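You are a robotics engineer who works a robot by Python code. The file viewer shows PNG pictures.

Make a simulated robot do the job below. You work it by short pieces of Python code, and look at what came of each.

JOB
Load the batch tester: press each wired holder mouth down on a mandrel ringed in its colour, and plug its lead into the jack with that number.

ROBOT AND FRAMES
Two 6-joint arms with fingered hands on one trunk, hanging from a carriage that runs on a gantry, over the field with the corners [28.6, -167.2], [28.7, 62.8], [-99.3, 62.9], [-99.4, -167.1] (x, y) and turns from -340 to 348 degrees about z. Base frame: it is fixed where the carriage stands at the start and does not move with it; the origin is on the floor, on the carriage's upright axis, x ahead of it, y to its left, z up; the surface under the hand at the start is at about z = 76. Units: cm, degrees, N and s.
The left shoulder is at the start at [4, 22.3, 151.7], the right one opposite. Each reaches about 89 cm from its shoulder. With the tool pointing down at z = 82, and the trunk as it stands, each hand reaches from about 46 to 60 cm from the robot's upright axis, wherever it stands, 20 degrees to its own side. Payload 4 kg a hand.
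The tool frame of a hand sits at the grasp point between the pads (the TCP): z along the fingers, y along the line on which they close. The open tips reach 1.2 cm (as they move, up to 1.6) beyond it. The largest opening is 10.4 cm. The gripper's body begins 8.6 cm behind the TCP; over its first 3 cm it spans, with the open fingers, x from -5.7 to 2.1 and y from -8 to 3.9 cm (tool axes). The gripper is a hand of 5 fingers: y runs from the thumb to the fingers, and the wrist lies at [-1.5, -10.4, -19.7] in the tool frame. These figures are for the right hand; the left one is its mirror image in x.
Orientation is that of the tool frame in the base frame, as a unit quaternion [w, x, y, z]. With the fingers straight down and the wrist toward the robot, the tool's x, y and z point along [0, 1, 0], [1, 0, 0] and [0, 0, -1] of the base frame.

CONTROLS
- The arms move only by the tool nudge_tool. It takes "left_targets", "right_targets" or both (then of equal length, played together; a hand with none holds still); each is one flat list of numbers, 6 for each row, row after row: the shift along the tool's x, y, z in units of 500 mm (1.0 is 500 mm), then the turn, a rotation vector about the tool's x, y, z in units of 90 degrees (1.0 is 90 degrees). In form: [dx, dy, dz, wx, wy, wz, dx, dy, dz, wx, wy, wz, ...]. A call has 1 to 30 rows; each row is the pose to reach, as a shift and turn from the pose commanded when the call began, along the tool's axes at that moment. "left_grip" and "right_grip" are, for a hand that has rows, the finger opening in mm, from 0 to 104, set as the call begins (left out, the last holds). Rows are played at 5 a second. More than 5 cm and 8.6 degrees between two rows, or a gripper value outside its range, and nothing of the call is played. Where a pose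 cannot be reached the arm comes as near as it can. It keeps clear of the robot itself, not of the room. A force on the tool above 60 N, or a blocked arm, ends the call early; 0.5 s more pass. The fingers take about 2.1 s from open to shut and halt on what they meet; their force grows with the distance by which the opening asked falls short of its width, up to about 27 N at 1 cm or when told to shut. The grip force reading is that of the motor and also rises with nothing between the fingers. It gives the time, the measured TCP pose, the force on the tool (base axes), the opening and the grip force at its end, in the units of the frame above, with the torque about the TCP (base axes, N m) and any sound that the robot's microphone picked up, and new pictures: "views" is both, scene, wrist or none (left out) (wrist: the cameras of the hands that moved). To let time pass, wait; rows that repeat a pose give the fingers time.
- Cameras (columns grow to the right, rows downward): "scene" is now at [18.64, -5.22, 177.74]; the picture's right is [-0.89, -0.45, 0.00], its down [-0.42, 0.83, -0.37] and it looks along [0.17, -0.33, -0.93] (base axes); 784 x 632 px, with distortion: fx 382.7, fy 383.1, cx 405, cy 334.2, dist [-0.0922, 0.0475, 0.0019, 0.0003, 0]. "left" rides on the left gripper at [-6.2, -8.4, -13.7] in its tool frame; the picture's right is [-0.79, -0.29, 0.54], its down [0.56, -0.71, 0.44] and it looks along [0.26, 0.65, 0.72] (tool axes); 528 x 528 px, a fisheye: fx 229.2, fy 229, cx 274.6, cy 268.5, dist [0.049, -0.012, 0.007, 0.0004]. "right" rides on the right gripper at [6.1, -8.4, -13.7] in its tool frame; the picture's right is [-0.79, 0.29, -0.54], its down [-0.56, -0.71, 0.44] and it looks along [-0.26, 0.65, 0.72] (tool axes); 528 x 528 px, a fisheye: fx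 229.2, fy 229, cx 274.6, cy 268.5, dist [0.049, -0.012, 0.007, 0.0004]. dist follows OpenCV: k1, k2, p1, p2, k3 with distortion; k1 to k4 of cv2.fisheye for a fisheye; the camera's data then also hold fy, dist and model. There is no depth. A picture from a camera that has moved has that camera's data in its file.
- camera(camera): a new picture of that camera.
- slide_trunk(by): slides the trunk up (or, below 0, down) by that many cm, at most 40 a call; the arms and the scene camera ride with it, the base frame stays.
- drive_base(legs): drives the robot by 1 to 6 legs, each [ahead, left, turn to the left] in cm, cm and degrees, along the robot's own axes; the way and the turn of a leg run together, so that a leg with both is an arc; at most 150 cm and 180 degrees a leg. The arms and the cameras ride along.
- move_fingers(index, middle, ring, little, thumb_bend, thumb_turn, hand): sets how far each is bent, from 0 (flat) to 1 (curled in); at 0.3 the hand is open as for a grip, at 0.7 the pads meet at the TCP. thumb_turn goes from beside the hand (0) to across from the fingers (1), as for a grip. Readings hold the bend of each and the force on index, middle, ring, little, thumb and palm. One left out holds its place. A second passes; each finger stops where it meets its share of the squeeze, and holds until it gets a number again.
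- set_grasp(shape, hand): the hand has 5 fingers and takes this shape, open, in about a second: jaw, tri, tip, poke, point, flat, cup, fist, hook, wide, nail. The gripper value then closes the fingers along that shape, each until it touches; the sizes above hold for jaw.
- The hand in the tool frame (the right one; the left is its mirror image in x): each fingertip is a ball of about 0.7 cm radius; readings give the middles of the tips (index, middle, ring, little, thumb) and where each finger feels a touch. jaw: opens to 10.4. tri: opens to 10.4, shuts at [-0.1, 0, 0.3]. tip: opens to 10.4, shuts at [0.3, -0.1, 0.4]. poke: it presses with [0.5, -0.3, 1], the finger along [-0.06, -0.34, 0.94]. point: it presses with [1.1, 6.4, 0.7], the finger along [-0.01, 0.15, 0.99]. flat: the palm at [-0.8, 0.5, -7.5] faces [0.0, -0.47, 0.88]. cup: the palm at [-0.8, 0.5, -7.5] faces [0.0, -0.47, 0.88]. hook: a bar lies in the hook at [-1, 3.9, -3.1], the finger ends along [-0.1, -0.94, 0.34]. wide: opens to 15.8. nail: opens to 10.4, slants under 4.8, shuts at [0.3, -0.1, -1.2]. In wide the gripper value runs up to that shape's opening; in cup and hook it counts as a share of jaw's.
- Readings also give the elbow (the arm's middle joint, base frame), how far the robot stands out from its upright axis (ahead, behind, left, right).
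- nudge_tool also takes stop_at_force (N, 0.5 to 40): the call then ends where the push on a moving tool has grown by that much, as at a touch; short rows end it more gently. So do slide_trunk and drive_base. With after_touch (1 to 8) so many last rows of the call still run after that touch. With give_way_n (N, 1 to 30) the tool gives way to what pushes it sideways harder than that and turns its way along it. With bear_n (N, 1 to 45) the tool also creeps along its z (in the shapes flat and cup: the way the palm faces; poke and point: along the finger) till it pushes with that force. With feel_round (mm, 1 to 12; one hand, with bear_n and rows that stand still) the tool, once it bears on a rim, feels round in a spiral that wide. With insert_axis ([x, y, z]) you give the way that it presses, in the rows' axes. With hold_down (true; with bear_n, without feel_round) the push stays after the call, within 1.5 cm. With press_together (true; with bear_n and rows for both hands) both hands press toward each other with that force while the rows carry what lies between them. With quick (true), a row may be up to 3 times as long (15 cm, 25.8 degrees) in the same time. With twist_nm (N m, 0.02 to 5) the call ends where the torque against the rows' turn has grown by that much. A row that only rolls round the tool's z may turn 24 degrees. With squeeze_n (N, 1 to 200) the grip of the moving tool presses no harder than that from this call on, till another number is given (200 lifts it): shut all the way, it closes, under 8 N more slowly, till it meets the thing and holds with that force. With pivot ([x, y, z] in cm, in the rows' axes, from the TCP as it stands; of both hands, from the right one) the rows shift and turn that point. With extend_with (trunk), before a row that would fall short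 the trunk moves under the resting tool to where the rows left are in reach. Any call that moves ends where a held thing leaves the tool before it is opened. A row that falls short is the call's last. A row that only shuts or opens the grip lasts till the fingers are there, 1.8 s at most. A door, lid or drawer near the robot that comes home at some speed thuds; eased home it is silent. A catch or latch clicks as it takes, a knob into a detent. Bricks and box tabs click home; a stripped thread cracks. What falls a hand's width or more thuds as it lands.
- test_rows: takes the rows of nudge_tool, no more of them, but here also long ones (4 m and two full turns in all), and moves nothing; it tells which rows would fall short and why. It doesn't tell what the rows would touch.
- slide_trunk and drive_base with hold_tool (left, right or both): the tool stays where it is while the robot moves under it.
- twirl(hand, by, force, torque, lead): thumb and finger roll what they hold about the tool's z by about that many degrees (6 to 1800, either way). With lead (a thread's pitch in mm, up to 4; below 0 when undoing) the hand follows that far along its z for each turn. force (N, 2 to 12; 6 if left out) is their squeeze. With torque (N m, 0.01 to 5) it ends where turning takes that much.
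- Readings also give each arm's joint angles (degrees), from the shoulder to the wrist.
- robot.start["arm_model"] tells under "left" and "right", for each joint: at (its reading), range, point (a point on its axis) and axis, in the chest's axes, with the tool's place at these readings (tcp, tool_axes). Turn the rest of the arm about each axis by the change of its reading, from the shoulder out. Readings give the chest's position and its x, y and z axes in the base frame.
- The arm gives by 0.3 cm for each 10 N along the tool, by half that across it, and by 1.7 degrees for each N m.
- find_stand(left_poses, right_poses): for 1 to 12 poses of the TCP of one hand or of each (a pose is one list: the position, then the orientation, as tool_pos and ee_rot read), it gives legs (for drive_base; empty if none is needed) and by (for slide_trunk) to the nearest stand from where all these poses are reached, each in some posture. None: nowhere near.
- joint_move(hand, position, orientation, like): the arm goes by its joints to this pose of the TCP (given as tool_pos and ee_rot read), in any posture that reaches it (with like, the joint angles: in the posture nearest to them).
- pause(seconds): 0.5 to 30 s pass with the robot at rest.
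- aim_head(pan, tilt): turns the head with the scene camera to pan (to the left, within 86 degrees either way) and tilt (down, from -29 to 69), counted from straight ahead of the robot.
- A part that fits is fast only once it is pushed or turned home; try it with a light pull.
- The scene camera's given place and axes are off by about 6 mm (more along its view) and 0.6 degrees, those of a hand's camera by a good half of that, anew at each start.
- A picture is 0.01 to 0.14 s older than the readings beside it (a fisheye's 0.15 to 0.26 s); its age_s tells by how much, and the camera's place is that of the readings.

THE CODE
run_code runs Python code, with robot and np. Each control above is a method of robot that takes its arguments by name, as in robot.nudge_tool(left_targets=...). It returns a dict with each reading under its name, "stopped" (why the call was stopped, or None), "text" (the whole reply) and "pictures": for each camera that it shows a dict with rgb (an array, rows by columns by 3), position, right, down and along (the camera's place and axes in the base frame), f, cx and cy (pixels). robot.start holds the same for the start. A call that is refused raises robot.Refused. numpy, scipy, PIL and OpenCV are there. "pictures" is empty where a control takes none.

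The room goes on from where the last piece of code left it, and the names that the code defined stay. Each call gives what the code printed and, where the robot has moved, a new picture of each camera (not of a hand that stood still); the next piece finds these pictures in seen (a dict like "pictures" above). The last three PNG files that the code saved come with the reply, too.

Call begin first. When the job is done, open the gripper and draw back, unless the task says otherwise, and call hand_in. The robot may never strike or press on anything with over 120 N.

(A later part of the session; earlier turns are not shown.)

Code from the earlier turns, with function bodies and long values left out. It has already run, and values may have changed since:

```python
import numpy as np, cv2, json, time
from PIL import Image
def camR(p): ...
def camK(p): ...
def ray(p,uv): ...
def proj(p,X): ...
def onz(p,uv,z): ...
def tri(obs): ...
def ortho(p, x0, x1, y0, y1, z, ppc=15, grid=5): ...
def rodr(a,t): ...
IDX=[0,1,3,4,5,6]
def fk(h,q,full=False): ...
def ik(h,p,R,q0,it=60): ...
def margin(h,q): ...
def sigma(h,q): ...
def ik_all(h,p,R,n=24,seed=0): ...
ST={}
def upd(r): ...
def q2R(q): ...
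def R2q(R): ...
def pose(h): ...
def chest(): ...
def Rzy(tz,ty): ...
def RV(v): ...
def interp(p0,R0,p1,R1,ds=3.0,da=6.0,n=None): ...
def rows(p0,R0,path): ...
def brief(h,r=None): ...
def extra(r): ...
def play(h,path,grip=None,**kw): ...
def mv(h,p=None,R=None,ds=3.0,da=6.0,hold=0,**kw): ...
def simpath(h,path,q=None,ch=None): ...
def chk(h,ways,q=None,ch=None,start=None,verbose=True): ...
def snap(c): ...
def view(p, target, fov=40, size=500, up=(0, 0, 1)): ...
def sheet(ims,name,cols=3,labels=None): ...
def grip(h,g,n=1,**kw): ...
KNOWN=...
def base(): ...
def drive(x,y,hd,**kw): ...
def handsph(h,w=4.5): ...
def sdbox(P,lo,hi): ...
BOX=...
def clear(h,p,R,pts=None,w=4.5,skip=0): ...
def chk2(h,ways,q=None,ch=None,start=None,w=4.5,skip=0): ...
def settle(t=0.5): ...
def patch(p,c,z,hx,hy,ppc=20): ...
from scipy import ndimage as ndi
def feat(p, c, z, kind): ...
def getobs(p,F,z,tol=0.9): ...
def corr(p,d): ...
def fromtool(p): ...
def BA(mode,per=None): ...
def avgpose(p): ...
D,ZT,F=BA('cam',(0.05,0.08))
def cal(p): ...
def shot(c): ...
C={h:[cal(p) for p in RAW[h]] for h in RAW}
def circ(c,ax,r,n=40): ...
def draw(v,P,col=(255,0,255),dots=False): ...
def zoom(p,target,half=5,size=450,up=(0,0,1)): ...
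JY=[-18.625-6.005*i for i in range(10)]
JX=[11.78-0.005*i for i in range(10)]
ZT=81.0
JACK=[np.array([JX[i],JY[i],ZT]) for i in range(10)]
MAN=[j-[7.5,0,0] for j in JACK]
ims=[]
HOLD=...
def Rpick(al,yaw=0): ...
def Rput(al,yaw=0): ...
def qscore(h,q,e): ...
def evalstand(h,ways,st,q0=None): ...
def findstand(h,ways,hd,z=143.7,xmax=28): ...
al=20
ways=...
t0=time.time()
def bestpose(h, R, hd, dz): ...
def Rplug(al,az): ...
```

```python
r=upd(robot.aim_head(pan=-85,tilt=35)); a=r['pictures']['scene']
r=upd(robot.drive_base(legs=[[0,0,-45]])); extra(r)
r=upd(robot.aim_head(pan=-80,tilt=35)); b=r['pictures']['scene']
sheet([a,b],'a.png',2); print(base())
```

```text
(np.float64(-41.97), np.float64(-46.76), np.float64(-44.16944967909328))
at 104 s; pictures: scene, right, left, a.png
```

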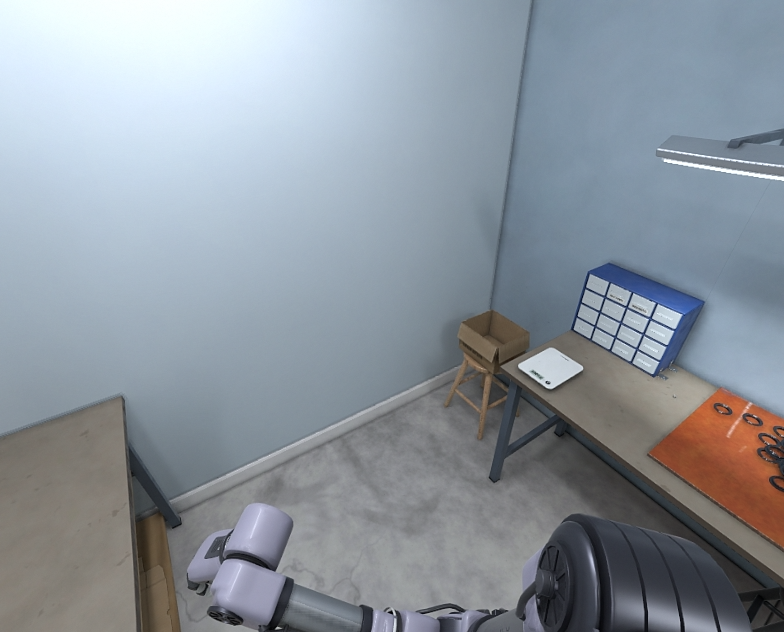

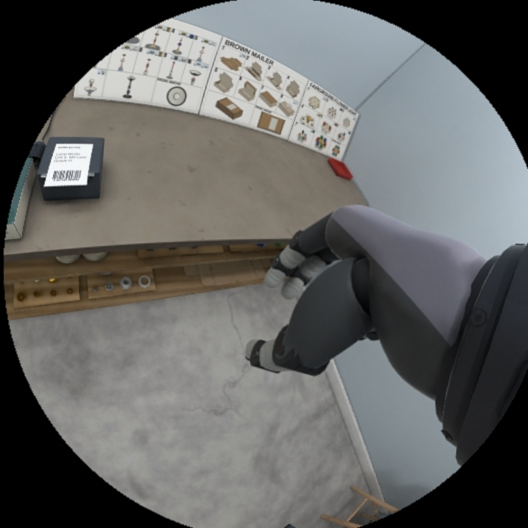

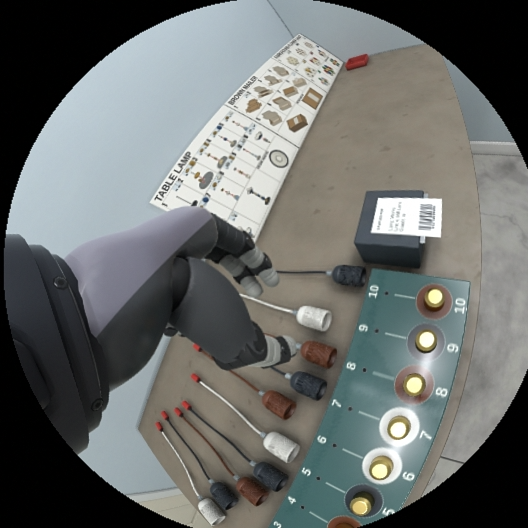

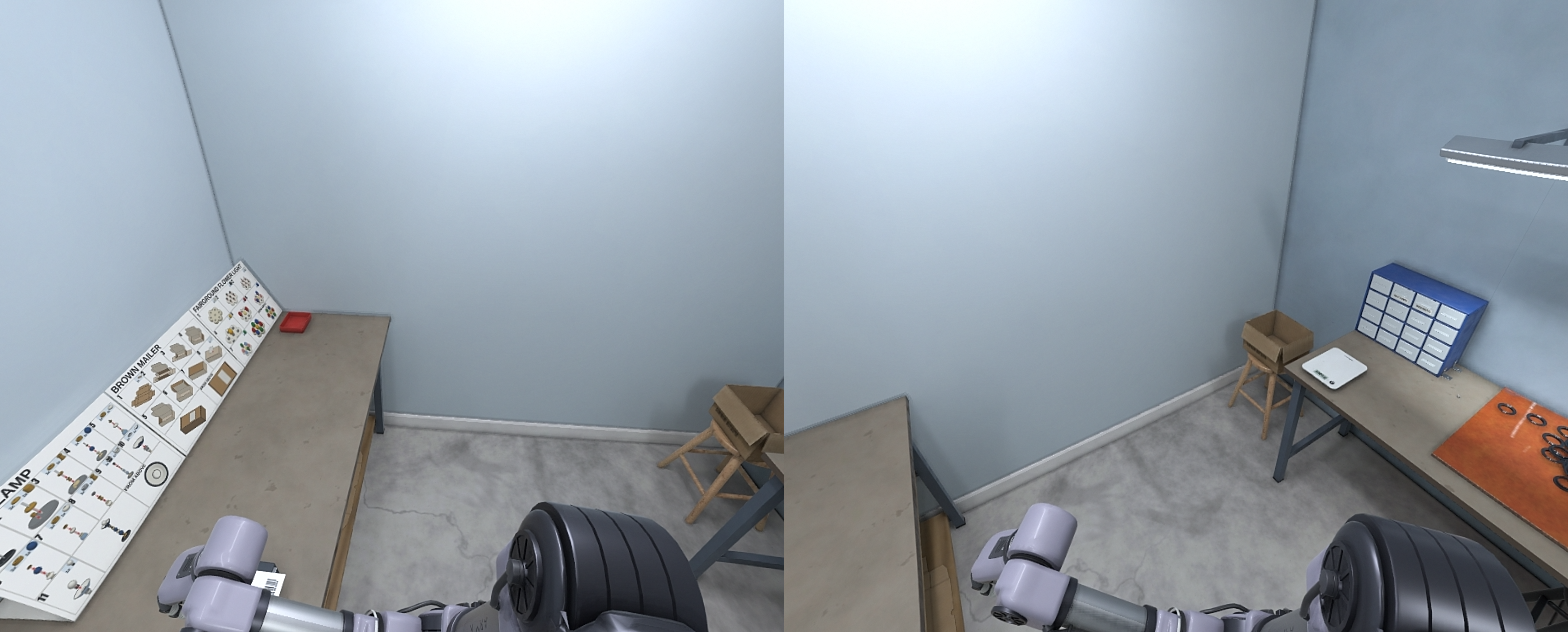

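```python
print(onz(b,[[502,366],[700,510]],76), onz(b,[[495,480]],0))
r=upd(robot.drive_base(legs=[[0,0,-45.8]])); extra(r)
drive(-6,-13,-90)
r=upd(robot.aim_head(pan=15,tilt=65))
brief('left');brief('right')
# path check for the whole holder move
def chs(st): return np.array([st[0],st[1],st[3]]),RV([0,0,st[2]])
for zc in(138,141,143.7):
    print(zc)
    q=chk2('left',[([21.4,-60.8,90],Rpick(20)),([21.4,-60.8,78],Rpick(20)),([21.4,-60.8,98],Rpick(20)),([41,-53,102],Rput(20)),([41,-53,84],Rput(20))],ch=chs((-6,-13,-90,zc)),skip=8)
```

```text
[[-134.15 -140.94   76.  ]
 [-134.52  -65.28   76.  ]] [[-139.99 -135.73    0.  ]]
base [ -5.8 -12.4 -89.6]
left t 112.3 stop None p [ 22.89 -64.41 101.88] tz [ 0. -0. -1.] ty [-0. -1. -0.] F [-0.1, 0.3, -0.5] T [-0.01, 0.01, -0.02] w 4.46 gf 0.0 ff [0.0, 0.0, 0.0, 0.1, 0.0, 0.1] q [9.7, 2.9, 0.0, 107.2, 2.9, -79.9, 0.3]
right t 112.3 stop None p [-34.98 -64.38 102.02] tz [ 0.  0. -1.] ty [ 0. -1.  0.] F [0.4, -0.2, -0.3] T [-0.03, -0.01, -0.02] w 4.56 gf 0.0 ff [0.2, 0.1, 0.0, 0.0, 0.0, 0.0] q [9.1, 5.3, 0.0, 107.9, 4.7, -79.9, 1.7]
138
left [ 21.4 -60.8  90. ] err 0.00 sig 8.3 rollmin 7 q [ -2.  15. 107.  30. -66.  10.] clear tester 14.0
left [ 21.4 -60.8  78. ] err 0.00 sig 7.8 rollmin 11 q [  0.  11.  84.  33. -48.  -4.] clear table 3.4
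left [ 21.4 -60.8  98. ] err 0.00 sig 7.8 rollmin 11 q [  0.  19. 118.  31. -77.  18.] clear table 6.3
left [ 41. -53. 102.] err 0.00 sig 7.2 rollmin 4 q [-14.   9. 110. -58. -58.  -5.] clear tester 15.8
left [ 41. -53.  84.] err 0.00 sig 6.4 rollmin 9 q [-10.   9.  72. -85. -46.  37.] clear table 4.5
141
left [ 21.4 -60.8  90. ] err 0.00 sig 8.9 rollmin 6 q [ -2.  14. 102.  30. -61.   7.] clear tester 14.0
left [ 21.4 -60.8  78. ] err 0.00 sig 7.0 rollmin 10 q [  2.  10.  77.  35. -44.  -8.] clear table 3.4
left [ 21.4 -60.8  98. ] err 0.00 sig 7.7 rollmin 11 q [ -1.  17. 114.  30. -73.  15.] clear table 6.3
left [ 41. -53. 102.] err 0.00 sig 7.3 rollmin 3 q [-14.   9. 104. -62. -55.   1.] clear tester 18.2
left [ 41. -53.  84.] err 0.00 sig 6.3 rollmin 9 q [ -8.   9.  64. -91. -46.  45.] clear table 4.5
143.7
left [ 21.4 -60.8  90. ] err 0.00 sig 8.8 rollmin 6 q [ -2.  13.  97.  30. -57.   4.] clear tester 14.0
left [ 21.4 -60.8  78. ] err 0.00 sig 6.3 rollmin 9 q [  4.   9.  70.  38. -40. -13.] clear table 3.4
left [ 21.4 -60.8  98. ] err 0.00 sig 7.1 rollmin 10 q [ -2.  16. 111.  30. -69.  12.] clear table 6.3
left [ 41. -53. 102.] err 0.00 sig 7.0 rollmin 3 q [-14.   9.  99. -66. -53.   7.] clear tester 19.9
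left [ 41. -53.  84.] err 0.00 sig 6.1 rollmin 9 q [ -5.   9.  55. -97. -46.  53.] clear table 4.5
at 112 s; pictures: scene, right, left
```

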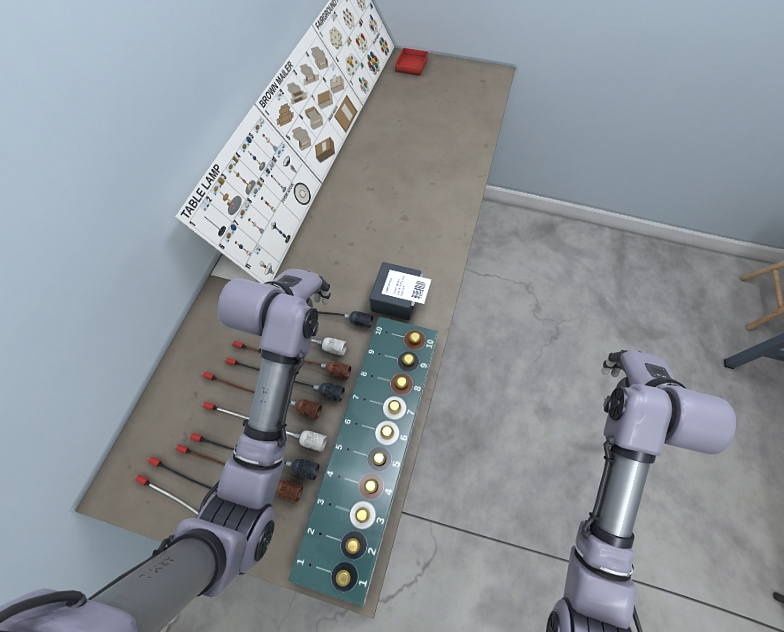

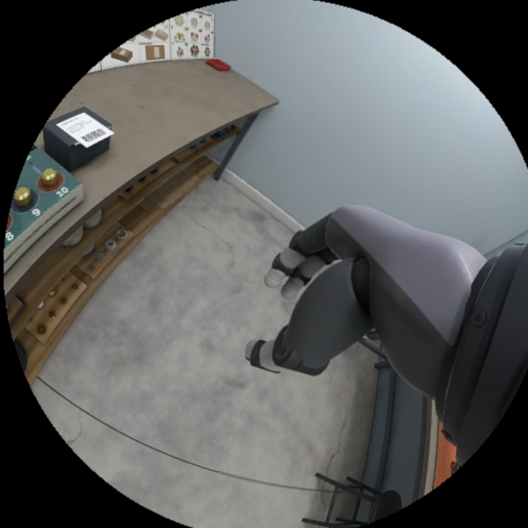

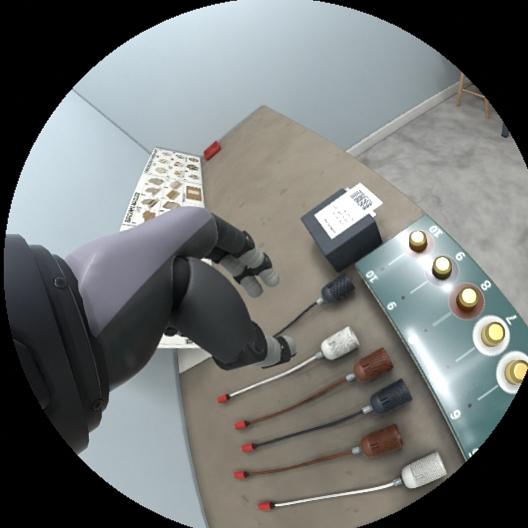

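```python
r=upd(robot.slide_trunk(by=-4.7)); extra(r)
mv('left',[21.4,-60.8,88],Rpick(20),hold=1); settle(); brief('left')
c=shot('left')
FT={k:F[k] for k in F}
def tester_res(c,verbose=True):
    o=getobs(c,FT,ZT,0.8)
    if not o: return None
    d=np.array([onz(c,uv,ZT)[0]-np.r_[FT[k][:2],ZT] for k,uv in o.items()])
    if verbose: print('tester features',len(o),'mean offset',d.mean(0),'std',d.std(0))
    return o
tester_res(c)
def holder_model(m,a):
    m=np.array(m,float);a=np.array(a,float);a=a/np.linalg.norm(a)
    return [circ(m,a,1.9),circ(m+4.8*a,a,1.9),circ(m+6.3*a,a,0.6,12),circ(m+7.6*a,a,0.55,12)]
def hpose(k):
    m,g,_=HOLD[k]; a=np.r_[np.array(g)-np.array(m),0]; return np.r_[m,77.9],a/np.linalg.norm(a)
v=zoom(c,[22,-60.8,78],11,900,up=(0,-1,0))
for k in(6,7,8,9):
    for P in holder_model(*hpose(k)): draw(v,P,(0,255,255),True)
tp,tR=pose('left'); draw(v,tp+np.array(ST['left_fingertips'])@tR.T,(255,0,0),True)
v2=zoom(c,[50,-60.5,76.7],6,900,up=(0,-1,0))
sheet([v,v2],'a.png',2)
```

```text
left t 116.0 stop None p [ 21.23 -60.7   87.86] tz [-0.34  0.   -0.94] ty [-0. -1. -0.] F [-0.1, 0.2, 0.8] T [-0.02, 0.0, 0.03] w 4.46 gf 0.1 ff [0.0, 0.0, 0.0, 0.0, 0.0, 0.0] q [-0.5, 12.1, 0.0, 100.4, 29.3, -61.6, 5.6]
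tester features 9 mean offset [0.05 0.04 0.  ] std [0.02 0.04 0.  ]
at 116 s; pictures: scene, right, left, a.png
```

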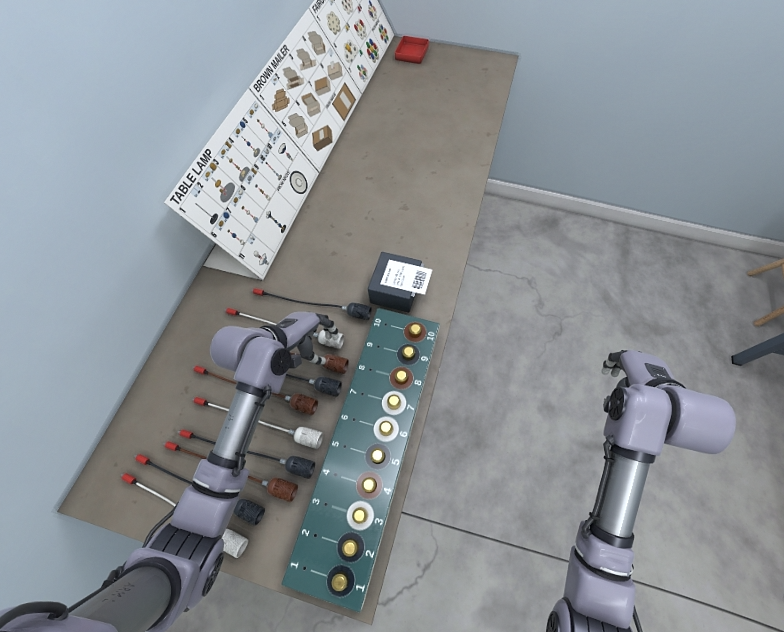

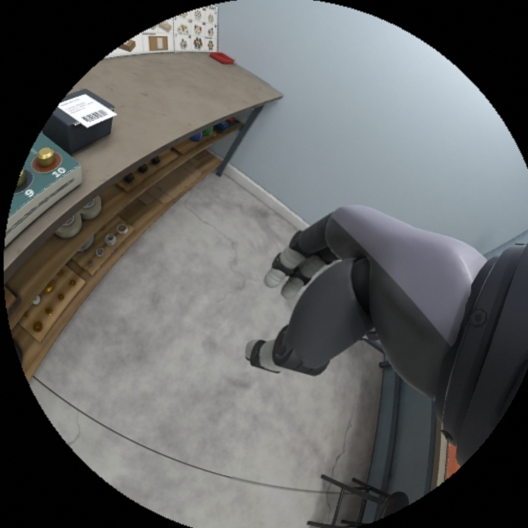

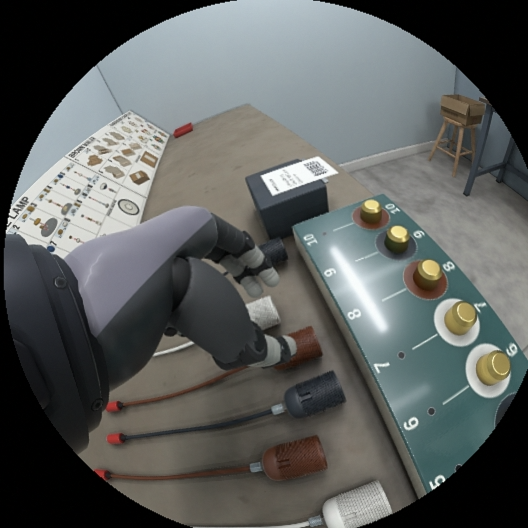

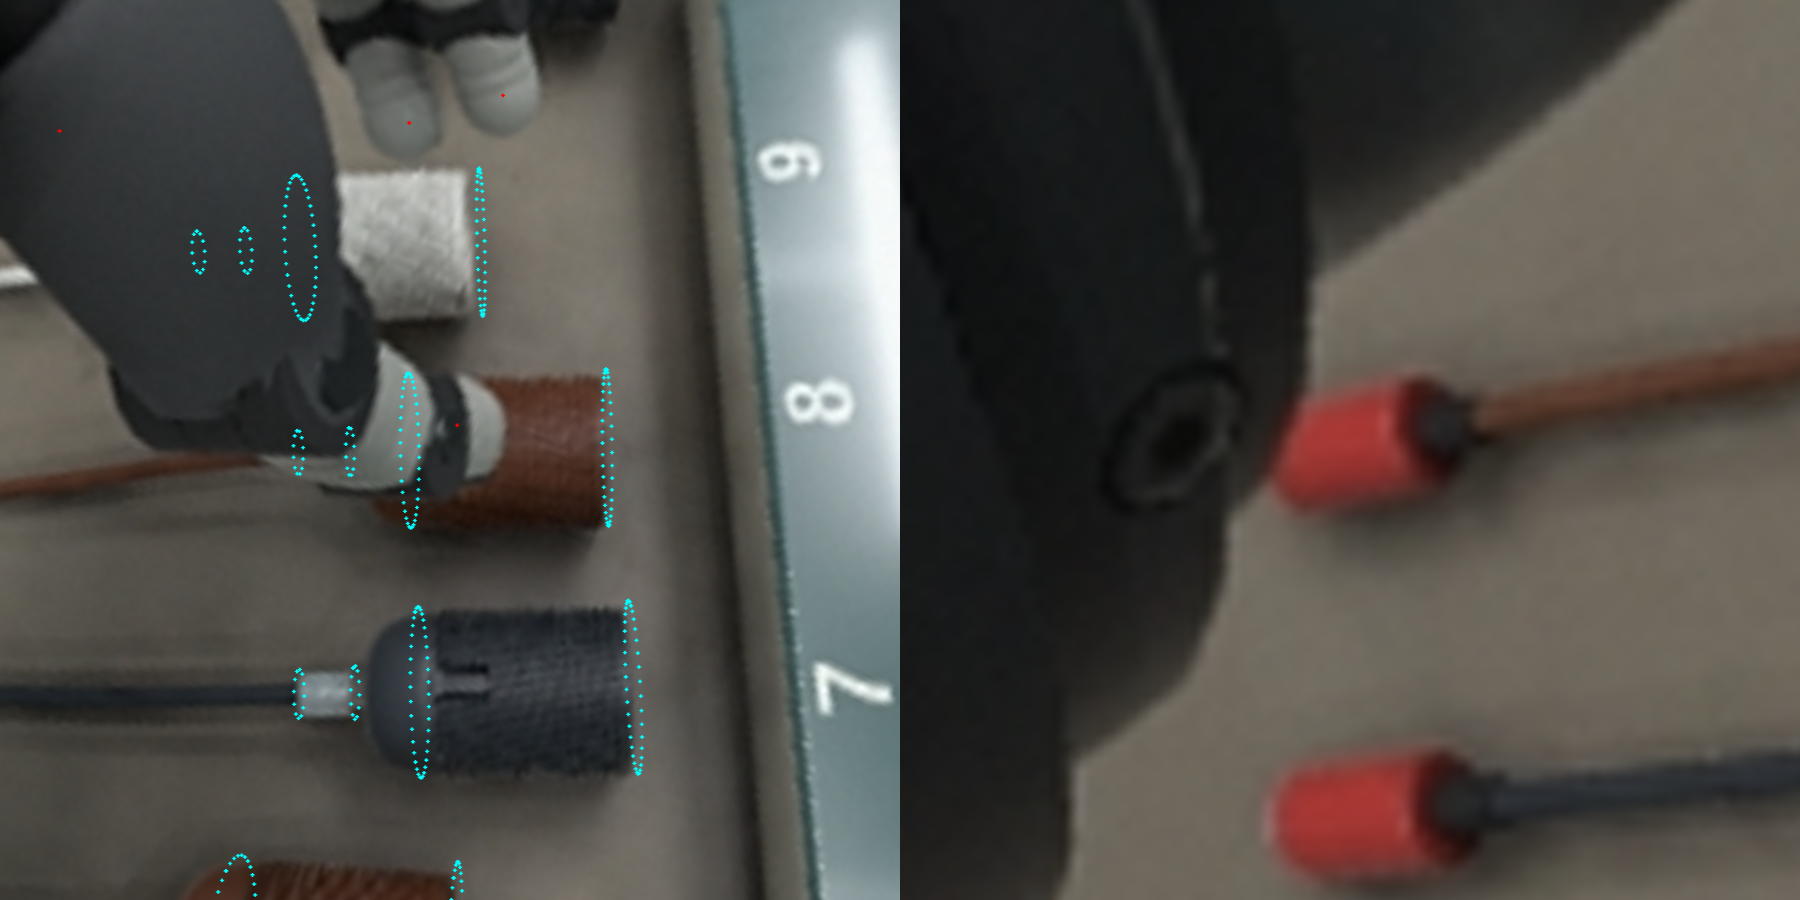

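```python
def holder_model(m,a):
    m=np.array(m,float);a=np.array(a,float);a=a/np.linalg.norm(a)
    return [circ(m,a,1.87),circ(m+4.4*a,a,1.87),circ(m+6.0*a,a,0.6,12),circ(m+7.4*a,a,0.55,12)]
for k in HOLD: HOLD[k][0][0]+=0.15
AL=20; SG=3.0
m,a=hpose(8); m[1]=-60.85
yaw=np.degrees(np.arctan2(a[1],a[0])); R=Rpick(AL,0)
g=m+SG*a+[0,0,0.05]; p=g-R@[0.05,0,0.36]
mv('left',p+[0,0,4.5],R,hold=1); brief('left')
r=mv('left',p,R,ds=0.5,hold=1,stop_at_force=6); brief('left')
c=shot('left')
v=zoom(c,g,7,700,up=(0,-1,0))
for P in holder_model(m,a): draw(v,P,(0,255,255),True)
Image.fromarray(v['rgb']).save('a.png')
```

```text
left t 116.9 stop None p [ 21.35 -61.04  82.8 ] tz [-0.34  0.   -0.94] ty [-0. -1. -0.] F [0.1, 0.1, -0.1] T [0.02, -0.02, 0.0] w 4.46 gf 0.0 ff [0.1, 0.0, 0.0, 0.0, 0.0, 0.0] q [0.8, 10.7, 0.0, 90.4, 30.8, -54.3, 0.1]
   > stopped in row 9 (left hand) the force on the tool changed by as much as was asked; the commanded pose now lies on the row's line, as far along as the tool got
   > STOPPED stopped in row 9 (left hand): the force on the tool changed by as much as was asked; the commanded pose now lies on the row's line, as far along as the tool got
left t 119.1 stop stopped in row 9 (left hand): the force on the tool changed by as much as was asked; the commanded pose now lies on the row's line, as far along as the tool got p [ 21.31 -61.    79.49] tz [-0.34 -0.   -0.94] ty [ 0. -1.  0.] F [0.1, 0.1, -0.6] T [0.02, -0.02, -0.04] w 4.44 gf 0.0 ff [0.0, 0.2, 0.0, 0.1, 0.0, 0.0] q [1.9, 9.5, 0.0, 83.6, 31.5, -49.1, -3.5]
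at 119 s; pictures: scene, left, a.png
```

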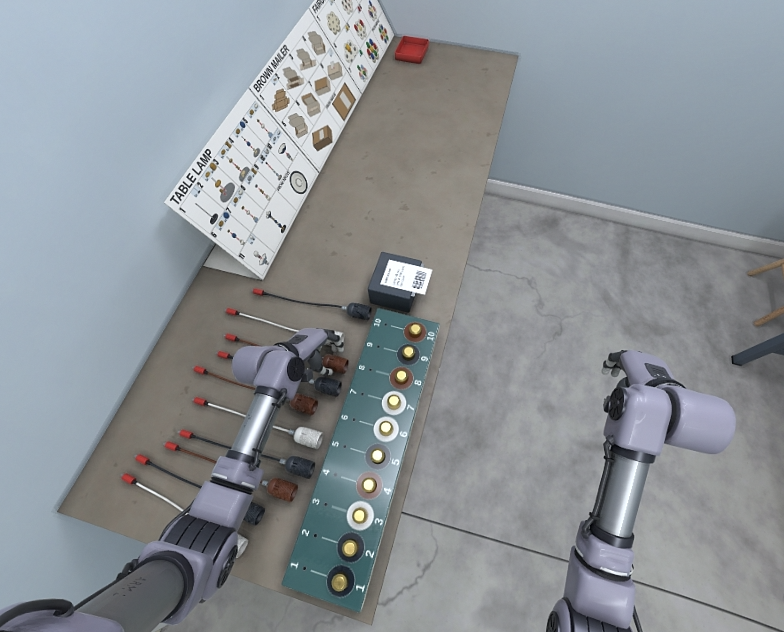

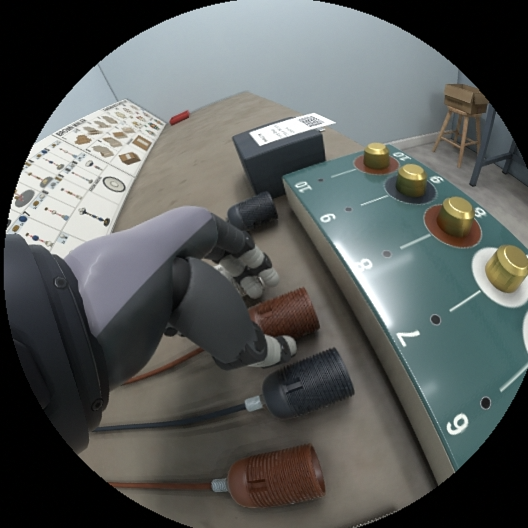

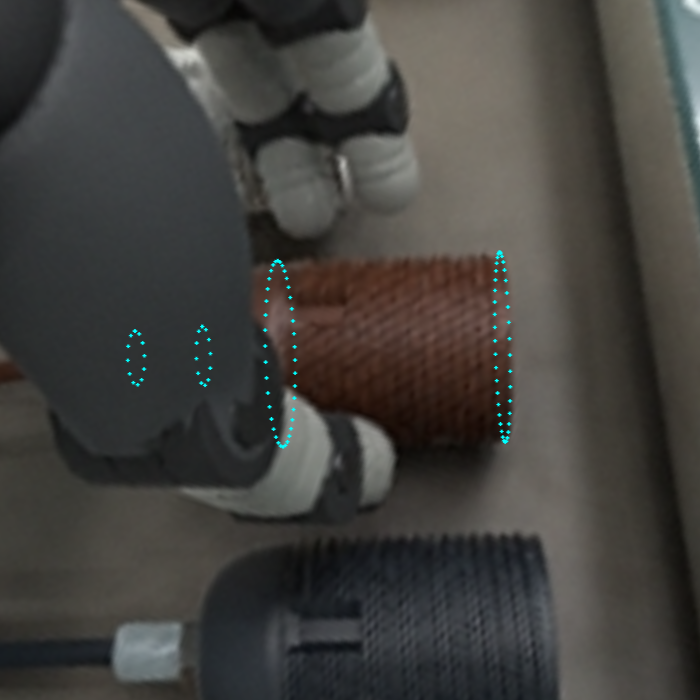

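```python
print(r['text'])
```

```text
time_s: 119.1
left_tool_pos: [21.31, -61.0, 79.49]
left_ee_rot: [0.002, 0.985, 0.001, -0.171]
left_force: [0.1, 0.1, -0.6]
left_torque: [0.02, -0.02, -0.04]
left_gripper_width: 4.44
left_grasp_force: 0.0
left_shape: tri
left_bend: [0.53, 0.52, 0.95, 0.96, 0.52, 1.0]
left_finger forces: [0.0, 0.2, 0.0, 0.1, 0.0, 0.0]
left_fingertips: [[-0.84, 2.88, 0.4], [1.06, 3.01, 0.39], [2.66, -0.68, -5.51], [4.18, -0.98, -6.25], [-0.05, -2.95, 0.29]]
left_joint angles: [1.9, 9.5, 0.0, 83.6, 31.5, -49.1, -3.5]
left_elbow: [22.39, -20.49, 105.14]
right_tool_pos: [-35.06, -64.58, 97.27]
right_ee_rot: [0.0, 1.0, 0.002, 0.0]
right_force: [0.2, 0.1, 0.2]
right_torque: [0.03, 0.0, 0.01]
right_gripper_width: 4.56
right_grasp_force: 0.1
right_shape: tri
right_bend: [0.53, 0.53, 0.95, 0.96, 0.52, 1.0]
right_finger forces: [0.0, 0.0, 0.0, 0.1, 0.1, 0.0]
right_fingertips: [[0.8, 2.99, 0.51], [-1.01, 2.9, 0.42], [-2.56, -0.68, -5.48], [-4.22, -1.03, -6.14], [0.0, -3.13, 0.28]]
right_joint angles: [9.1, 5.3, 0.0, 107.8, 4.7, -79.8, 1.7]
right_elbow: [-31.04, -24.93, 105.81]
left joints allow a turn about the tool's z of: [80.0, -150.0]
trunk travel left (down, up): [-56.3, 23.7]
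robot x, y, heading: [-5.47, -11.91, -89.6]
stands out: [58.4, 9.4, 39.9, 35.9]
chest position: [-5.72, -12.32, 139.0]
chest axes: [[0.0067, -1.0, 0.0002], [1.0, 0.0067, 0.0], [0.0, 0.0002, 1.0]]
head pan, tilt: [15.1, 65.0]
stopped in row 9 (left hand): the force on the tool changed by as much as was asked; the commanded pose now lies on the row's line, as far along as the tool got
at 119 s; pictures: none, as the robot has not moved
```

```python
p=g-R@[0.05,0,0.36]+[-0.2,0.12,0]
p0,_=pose('left')
mv('left',[p[0],p[1],p0[2]+0.3],R,hold=3,grip=41); brief('left')
r=mv('left',p,R,ds=0.3,hold=1,stop_at_force=6); brief('left')
print(ST['left_fingertips'])
```

```text
left t 120.0 stop None p [ 21.41 -60.82  79.87] tz [-0.34 -0.   -0.94] ty [ 0.01 -1.   -0.  ] F [-0.3, -0.9, 0.2] T [-0.06, 0.02, -0.03] w 4.0 gf 0.1 ff [0.0, 0.1, 0.0, 0.1, 0.0, 0.0] q [1.3, 9.6, 0.0, 84.9, 31.1, -49.8, -2.8]
left t 121.8 stop None p [ 21.2  -60.76  78.32] tz [-0.34 -0.   -0.94] ty [-0. -1.  0.] F [-0.1, 0.4, 0.6] T [-0.02, 0.0, -0.01] w 4.0 gf 0.0 ff [0.1, 0.1, 0.0, 0.0, 0.0, 0.0] q [2.2, 9.4, 0.0, 81.1, 33.2, -47.5, -5.7]
[[-0.74, 2.68, 0.37], [1.04, 2.83, 0.37], [2.59, -0.72, -5.6], [4.18, -0.98, -6.25], [0.03, -2.83, 0.33]]
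at 122 s; pictures: scene, left
```

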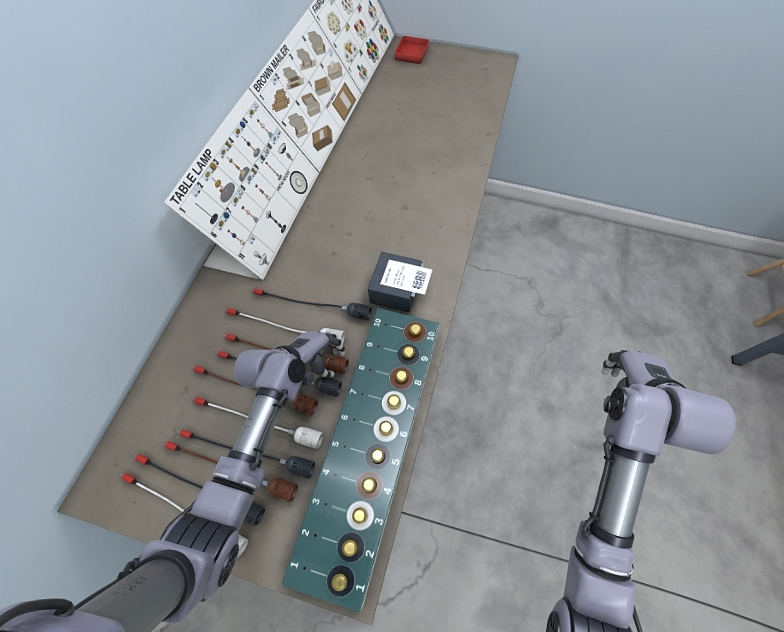

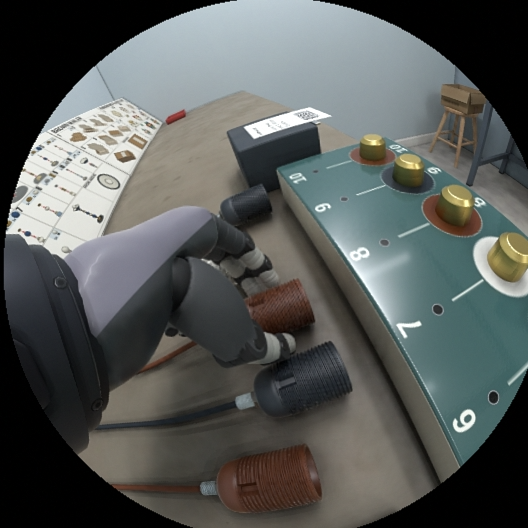

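```python
r=grip('left',20,5); brief('left'); print(ST['left_fingertips'],ST['left_bend'])
c0=shot('left')
p0,R0=pose('left')
r=mv('left',p0+[0.5,0,6],R,ds=1.0,hold=1); brief('left');print(ST['left_fingertips'])
c=shot('left')
tp,tR=c0['tool']; HM=tR.T@(m-tp); HA=tR.T@a; print(HM,HA)
ims=[]
for cc in(c0,c):
    tp,tR=cc['tool']; v=zoom(cc,tp,6,600,up=(0,-1,0))
    for P in holder_model(tp+tR@HM,tR@HA): draw(v,P,(0,255,255),True)
    ims.append(v)
sheet(ims,'a.png',2)
```

```text
> left_touch [[-0.69, 1.92, 0.5], [1.0, 1.85, 0.31], None, None, [0.01, -1.83, 0.4]]
left t 124.6 stop None p [ 21.2  -60.73  78.35] tz [-0.35 -0.   -0.94] ty [-0. -1.  0.] F [0.5, -0.2, 2.7] T [0.03, 0.04, 0.02] w 2.8 gf 21.3 ff [12.2, 10.1, 0.0, 0.1, 20.9, 0.1] q [2.1, 9.4, 0.0, 81.3, 33.3, -47.5, -5.7]
[[-0.78, 2.27, 0.38], [0.98, 2.35, 0.44], [2.78, -0.56, -6.59], [4.29, -0.67, -7.08], [0.06, -2.39, 0.3]] [0.58, 0.58, 1.0, 1.0, 0.58, 1.0]
   > left_touch [[-0.68, 1.77, 0.53], [0.93, 1.84, 0.31], None, None, [0.02, -1.78, 0.42]]
left t 126.7 stop None p [ 21.65 -60.66  84.17] tz [-0.35  0.01 -0.94] ty [-0.   -1.   -0.01] F [0.1, -0.7, -1.3] T [0.0, 0.01, 0.01] w 2.79 gf 20.1 ff [10.3, 10.1, 0.0, 0.1, 19.5, 0.0] q [0.0, 11.7, 0.0, 93.7, 31.1, -56.6, 1.8]
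[[-0.84, 2.27, 0.35], [1.01, 2.25, 0.4], [2.78, -0.56, -6.59], [4.29, -0.67, -7.08], [-0.12, -2.33, 0.36]]
[-2.52  0.13  1.41] [ 0.94  0.01 -0.35]
at 127 s; pictures: scene, left, a.png
```

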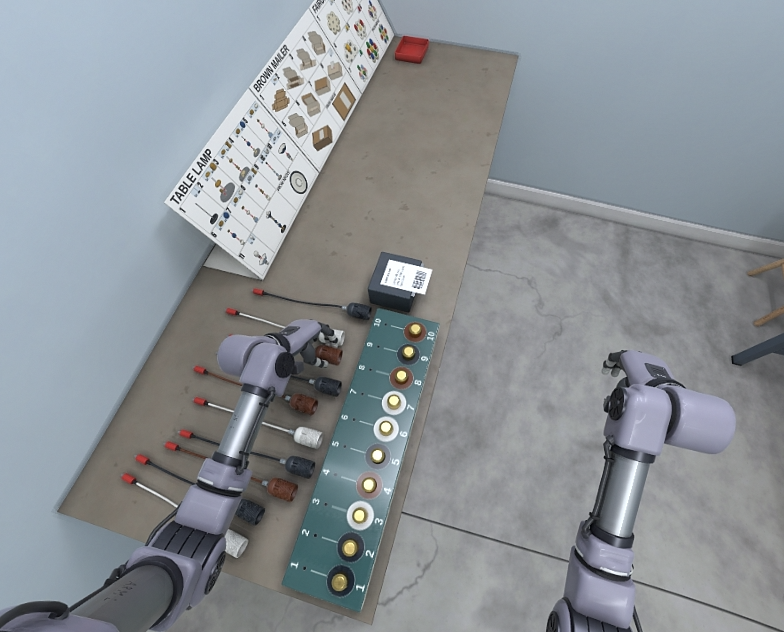

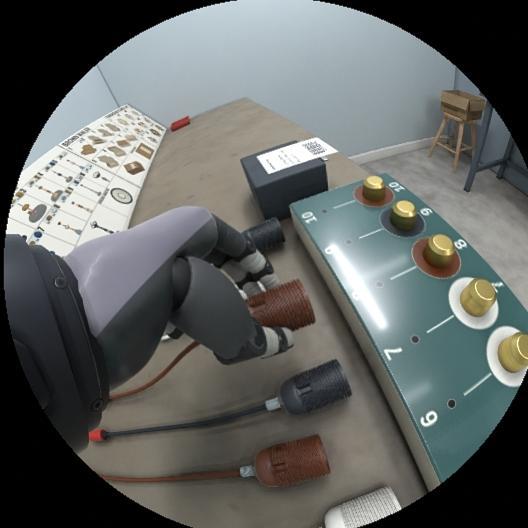

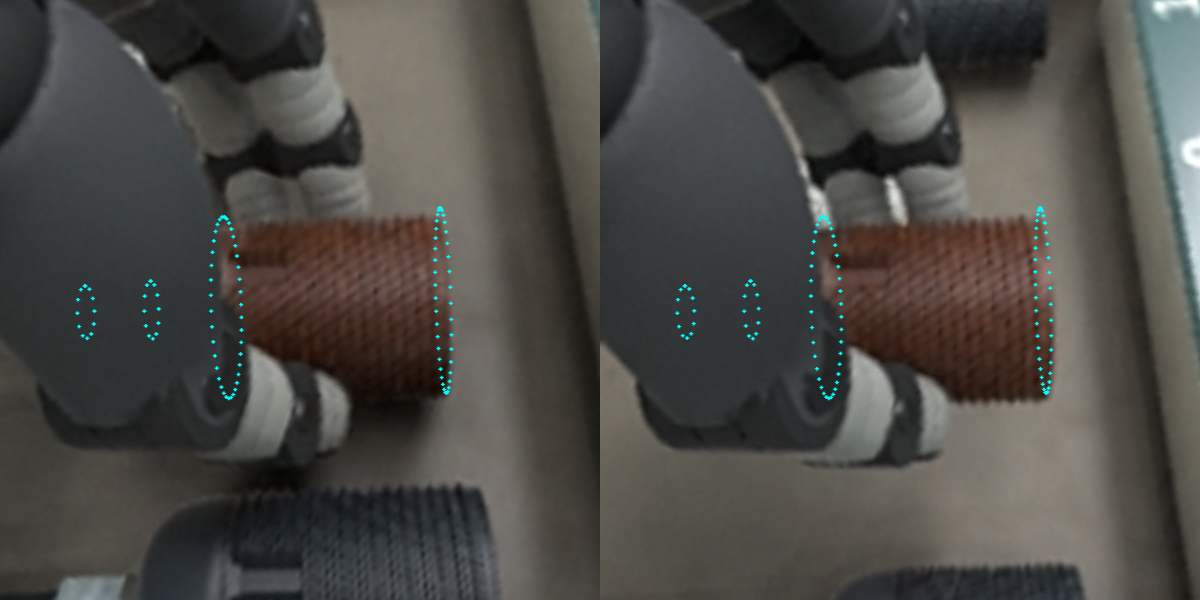

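```python
KNOWN|={'left_touch','right_touch'}
HM=np.array([-2.55,0.0,1.41]);HA=np.array([0.94,0,-0.342])
r=mv('left',[24,-60.8,99],Rpick(20),ds=1.5); 
a1=snap('scene')
r=mv('left',[40,-56,102],Rput(20),ds=1.0,da=4,hold=2); brief('left')
settle(1.0)
a2=snap('scene'); c=shot('left'); cr=shot('right')
tp,tR=c['tool']; v=zoom(c,tp,6,600)
for P in holder_model(tp+tR@HM,tR@HA): draw(v,P,(0,255,255),True)
sheet([zoom(a1,[30,-60,90],22,600),zoom(a2,[42,-58,98],22,600),v],'a.png',3)
```

```text
left t 135.9 stop None p [ 39.88 -55.85 101.98] tz [ 0.94  0.   -0.33] ty [ 0. -1.  0.] F [-0.7, 0.0, 0.1] T [0.0, 0.03, 0.01] w 2.72 gf 19.5 ff [9.6, 9.9, 0.0, 0.0, 18.7, 0.0] q [-7.1, 4.8, 0.0, 101.8, -62.8, -55.3, -4.9]
at 137 s; pictures: scene, left, a.png
```

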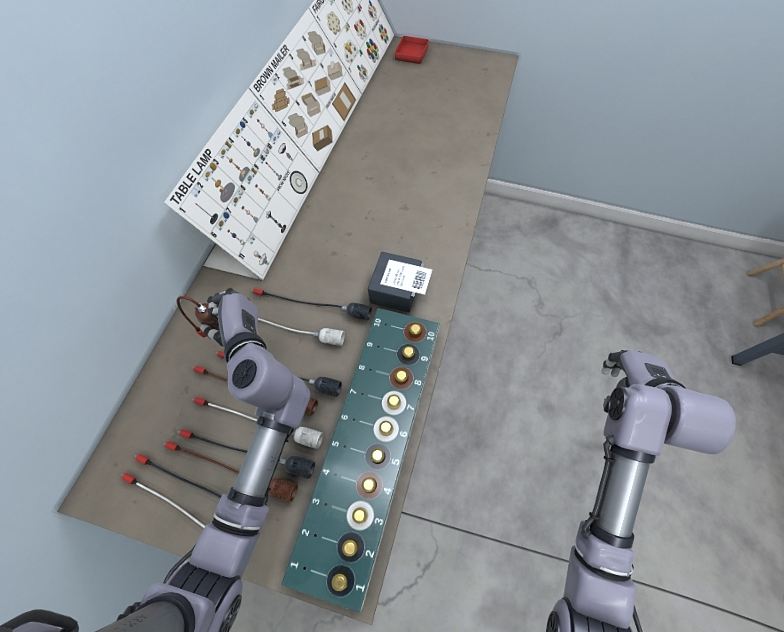

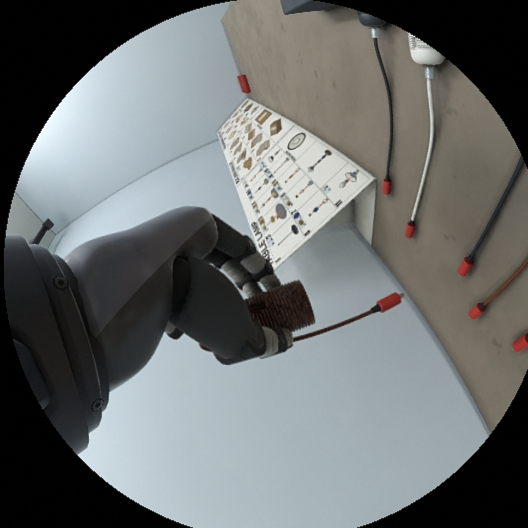

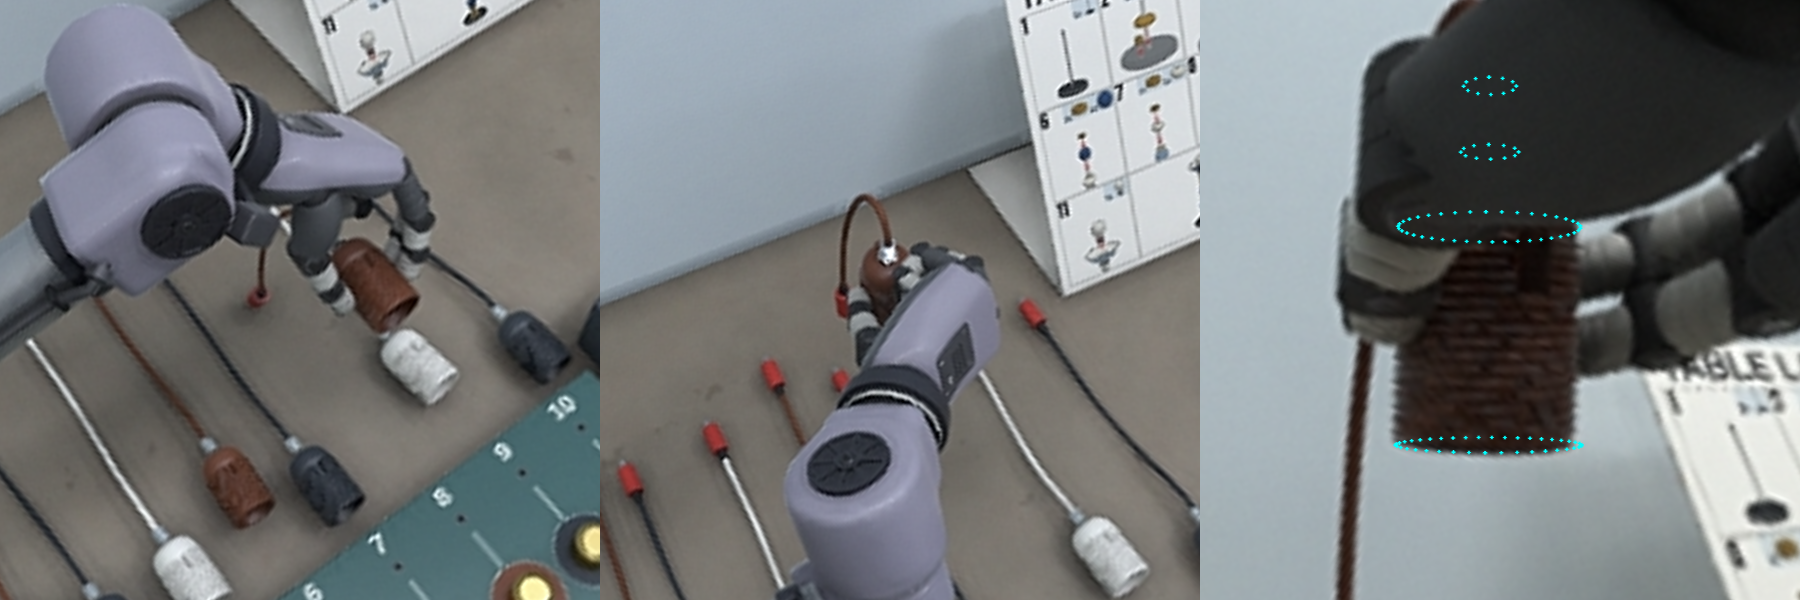

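```python
def redblobs(p,minarea=6):
    im=p['rgb'].astype(float); r,g,b=im[...,0],im[...,1],im[...,2]
    m=(r>70)&(r>2.0*g)&(r>1.8*b)&(np.abs(g-b)<0.12*r+4)
    lab,n=ndi.label(m); out=[]
    for i in range(1,n+1):
        yy,xx=np.nonzero(lab==i)
        if len(yy)>=minarea: out.append((np.array([xx.mean(),yy.mean()]),len(yy)))
    return out
print(redblobs(c)); print(redblobs(cr,3))
v1=zoom(c,[46,-56,90],5,600); v2=zoom(cr,[44,-56,100],18,600)
sheet([v1,v2],'a.png',2)
```

```text
[(array([243.75,  83.7 ]), 110), (array([386.05, 187.01]), 83), (array([409.33, 230.37]), 83), (array([463.9 , 267.56]), 135), (array([388.64, 301.72]), 232), (array([474.9 , 311.77]), 114), (array([520.33, 343.24]), 166)]
[(array([221.12,  57.52]), 138)]
at 137 s; pictures: a.png
```

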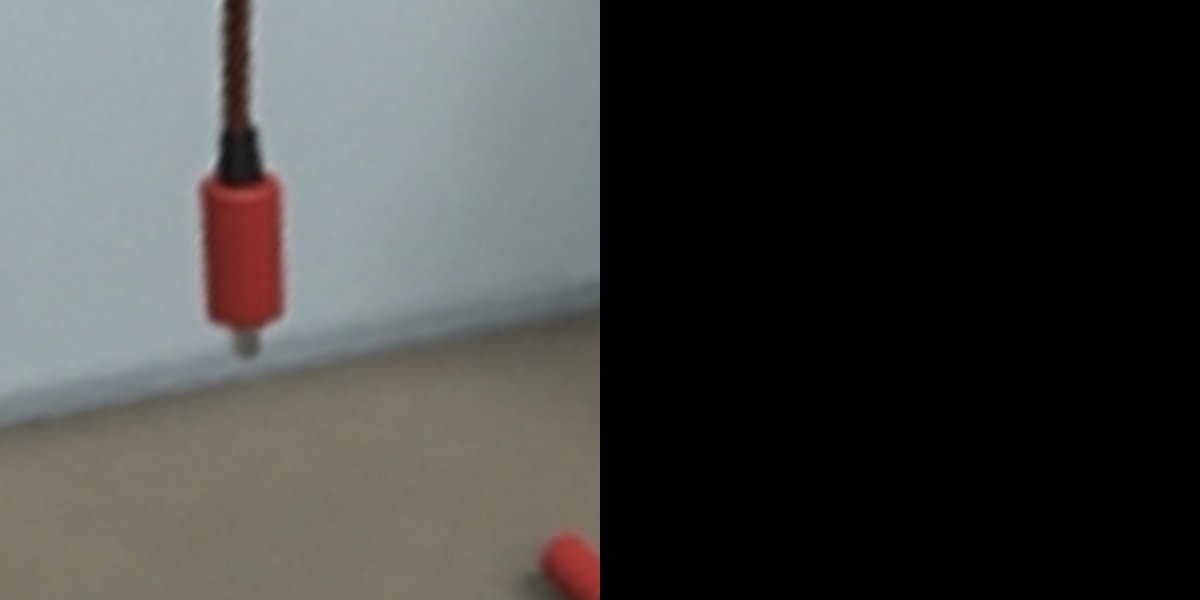

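```python
d=ray(c,[388.64,301.72])[0]; tp,tR=c['tool']
for x in(44,45,46,47,48,49):
    t=(x-c['position'][0])/d[0]; X=c['position']+t*d; print(X,t,proj(a2,X))
print(redblobs(a2,3))
# scene camera offset from known jacks
for i in(3,5,7,9): print(proj(a2,JACK[i]))
v=zoom(a2,[46,-56,92],8,600); v2=zoom(a2,JACK[7],12,600)
for i in range(10): draw(v2,JACK[i])
sheet([v,v2],'a.png',2)
```

```text
[ 44.   -54.25  91.92] 22.13358142886336 [[213.53 343.96]]
[ 45.   -54.63  91.48] 23.28959944815051 [[211.2  342.11]]
[ 46.   -55.    91.04] 24.445617467437664 [[208.9  340.28]]
[ 47.   -55.38  90.59] 25.601635486724817 [[206.64 338.49]]
[ 48.   -55.75  90.15] 26.757653506011973 [[204.43 336.73]]
[ 49.   -56.13  89.71] 27.913671525299126 [[202.25 335.  ]]
[(array([361.,  22.]), 3), (array([355.,  27.]), 3), (array([411.16,  48.96]), 647), (array([374.4,  45.6]), 5), (array([368.,  51.]), 5), (array([257.61, 291.49]), 41), (array([200.96, 333.48]), 25), (array([220.23, 353.91]), 22), (array([198.92, 369.29]), 49), (array([199.15, 400.8 ]), 55), (array([185.26, 433.43]), 61), (array([170.78, 445.5 ]), 64), (array([141.45, 458.75]), 71), (array([127.89, 478.03]), 74)]
[[335.6  476.73]]
[[353.64 421.91]]
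[[370.06 372.28]]
[[384.94 327.5 ]]
at 137 s; pictures: a.png
```

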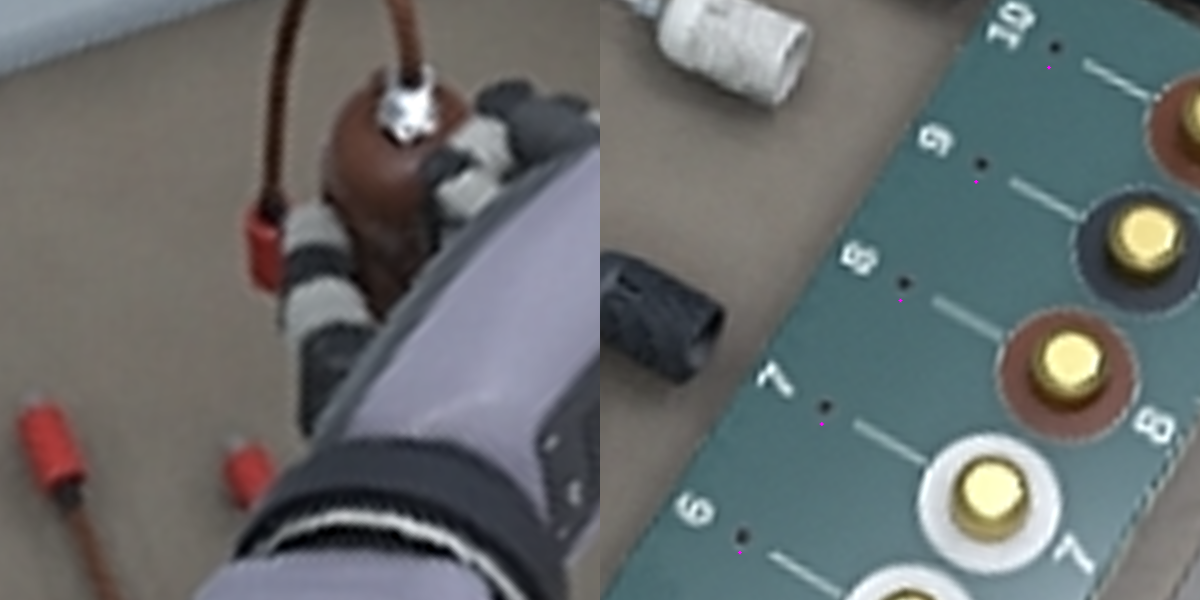

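```python
drive(-39.5,-29,-90); settle(1.0); brief('left')
def tcp_for_mouth(mouth,R): return np.array(mouth,float)-R@HM
Rp=Rput(20)
y=MAN[9][1]
chk2('left',[(tcp_for_mouth([9.5,y,92],Rp),Rp),(tcp_for_mouth([9.5,y,87.3],Rp),Rp),(tcp_for_mouth([4.3,y,84.5],Rp),Rp),(tcp_for_mouth([4.3,y,81],Rp),Rp)],w=3.7)
mv('left',tcp_for_mouth([9.7,y,96],Rp),Rp,ds=0.7,hold=3); settle(1.0); brief('left')
r=upd(robot.aim_head(pan=35,tilt=60))
c=shot('left'); tester_res(c)
```

```text
base [-39.6 -28.7 -90. ]
left t 141.0 stop None p [  5.64 -72.81 101.78] tz [ 0.94 -0.   -0.34] ty [-0. -1. -0.] F [-0.1, 0.3, -0.8] T [0.02, 0.02, 0.0] w 2.73 gf 19.8 ff [9.4, 10.1, 0.0, 0.0, 18.7, 0.0] q [-7.1, 4.8, 0.0, 101.8, -62.7, -55.4, -4.9]
left [  9.05 -72.67  94.88] err 0.00 sig 6.7 rollmin 7 q [ -8.  10.  88. -67. -50.  12.] clear printer 6.9
left [  9.05 -72.67  90.18] err 0.00 sig 6.4 rollmin 10 q [ -6.  10.  78. -75. -47.  23.] clear printer 2.8
left [  3.85 -72.67  87.38] err 0.00 sig 6.4 rollmin 4 q [ -5.   4.  72. -85. -48.  29.] clear printer 1.9
left [  3.85 -72.67  83.88] err 0.00 sig 6.4 rollmin 4 q [ -3.   4.  63. -91. -47.  39.] clear tester 1.2
left t 144.3 stop None p [  9.39 -72.53  98.91] tz [ 0.94 -0.   -0.34] ty [-0. -1. -0.] F [0.0, 0.5, -0.6] T [0.01, 0.04, 0.02] w 2.73 gf 20.2 ff [9.6, 9.5, 0.0, 0.0, 18.4, 0.1] q [-8.1, 11.4, 0.0, 96.1, -61.0, -53.2, 3.1]
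tester features 5 mean offset [0.08 0.1  0.  ] std [0.03 0.01 0.  ]
at 146 s; pictures: scene, right, left
```

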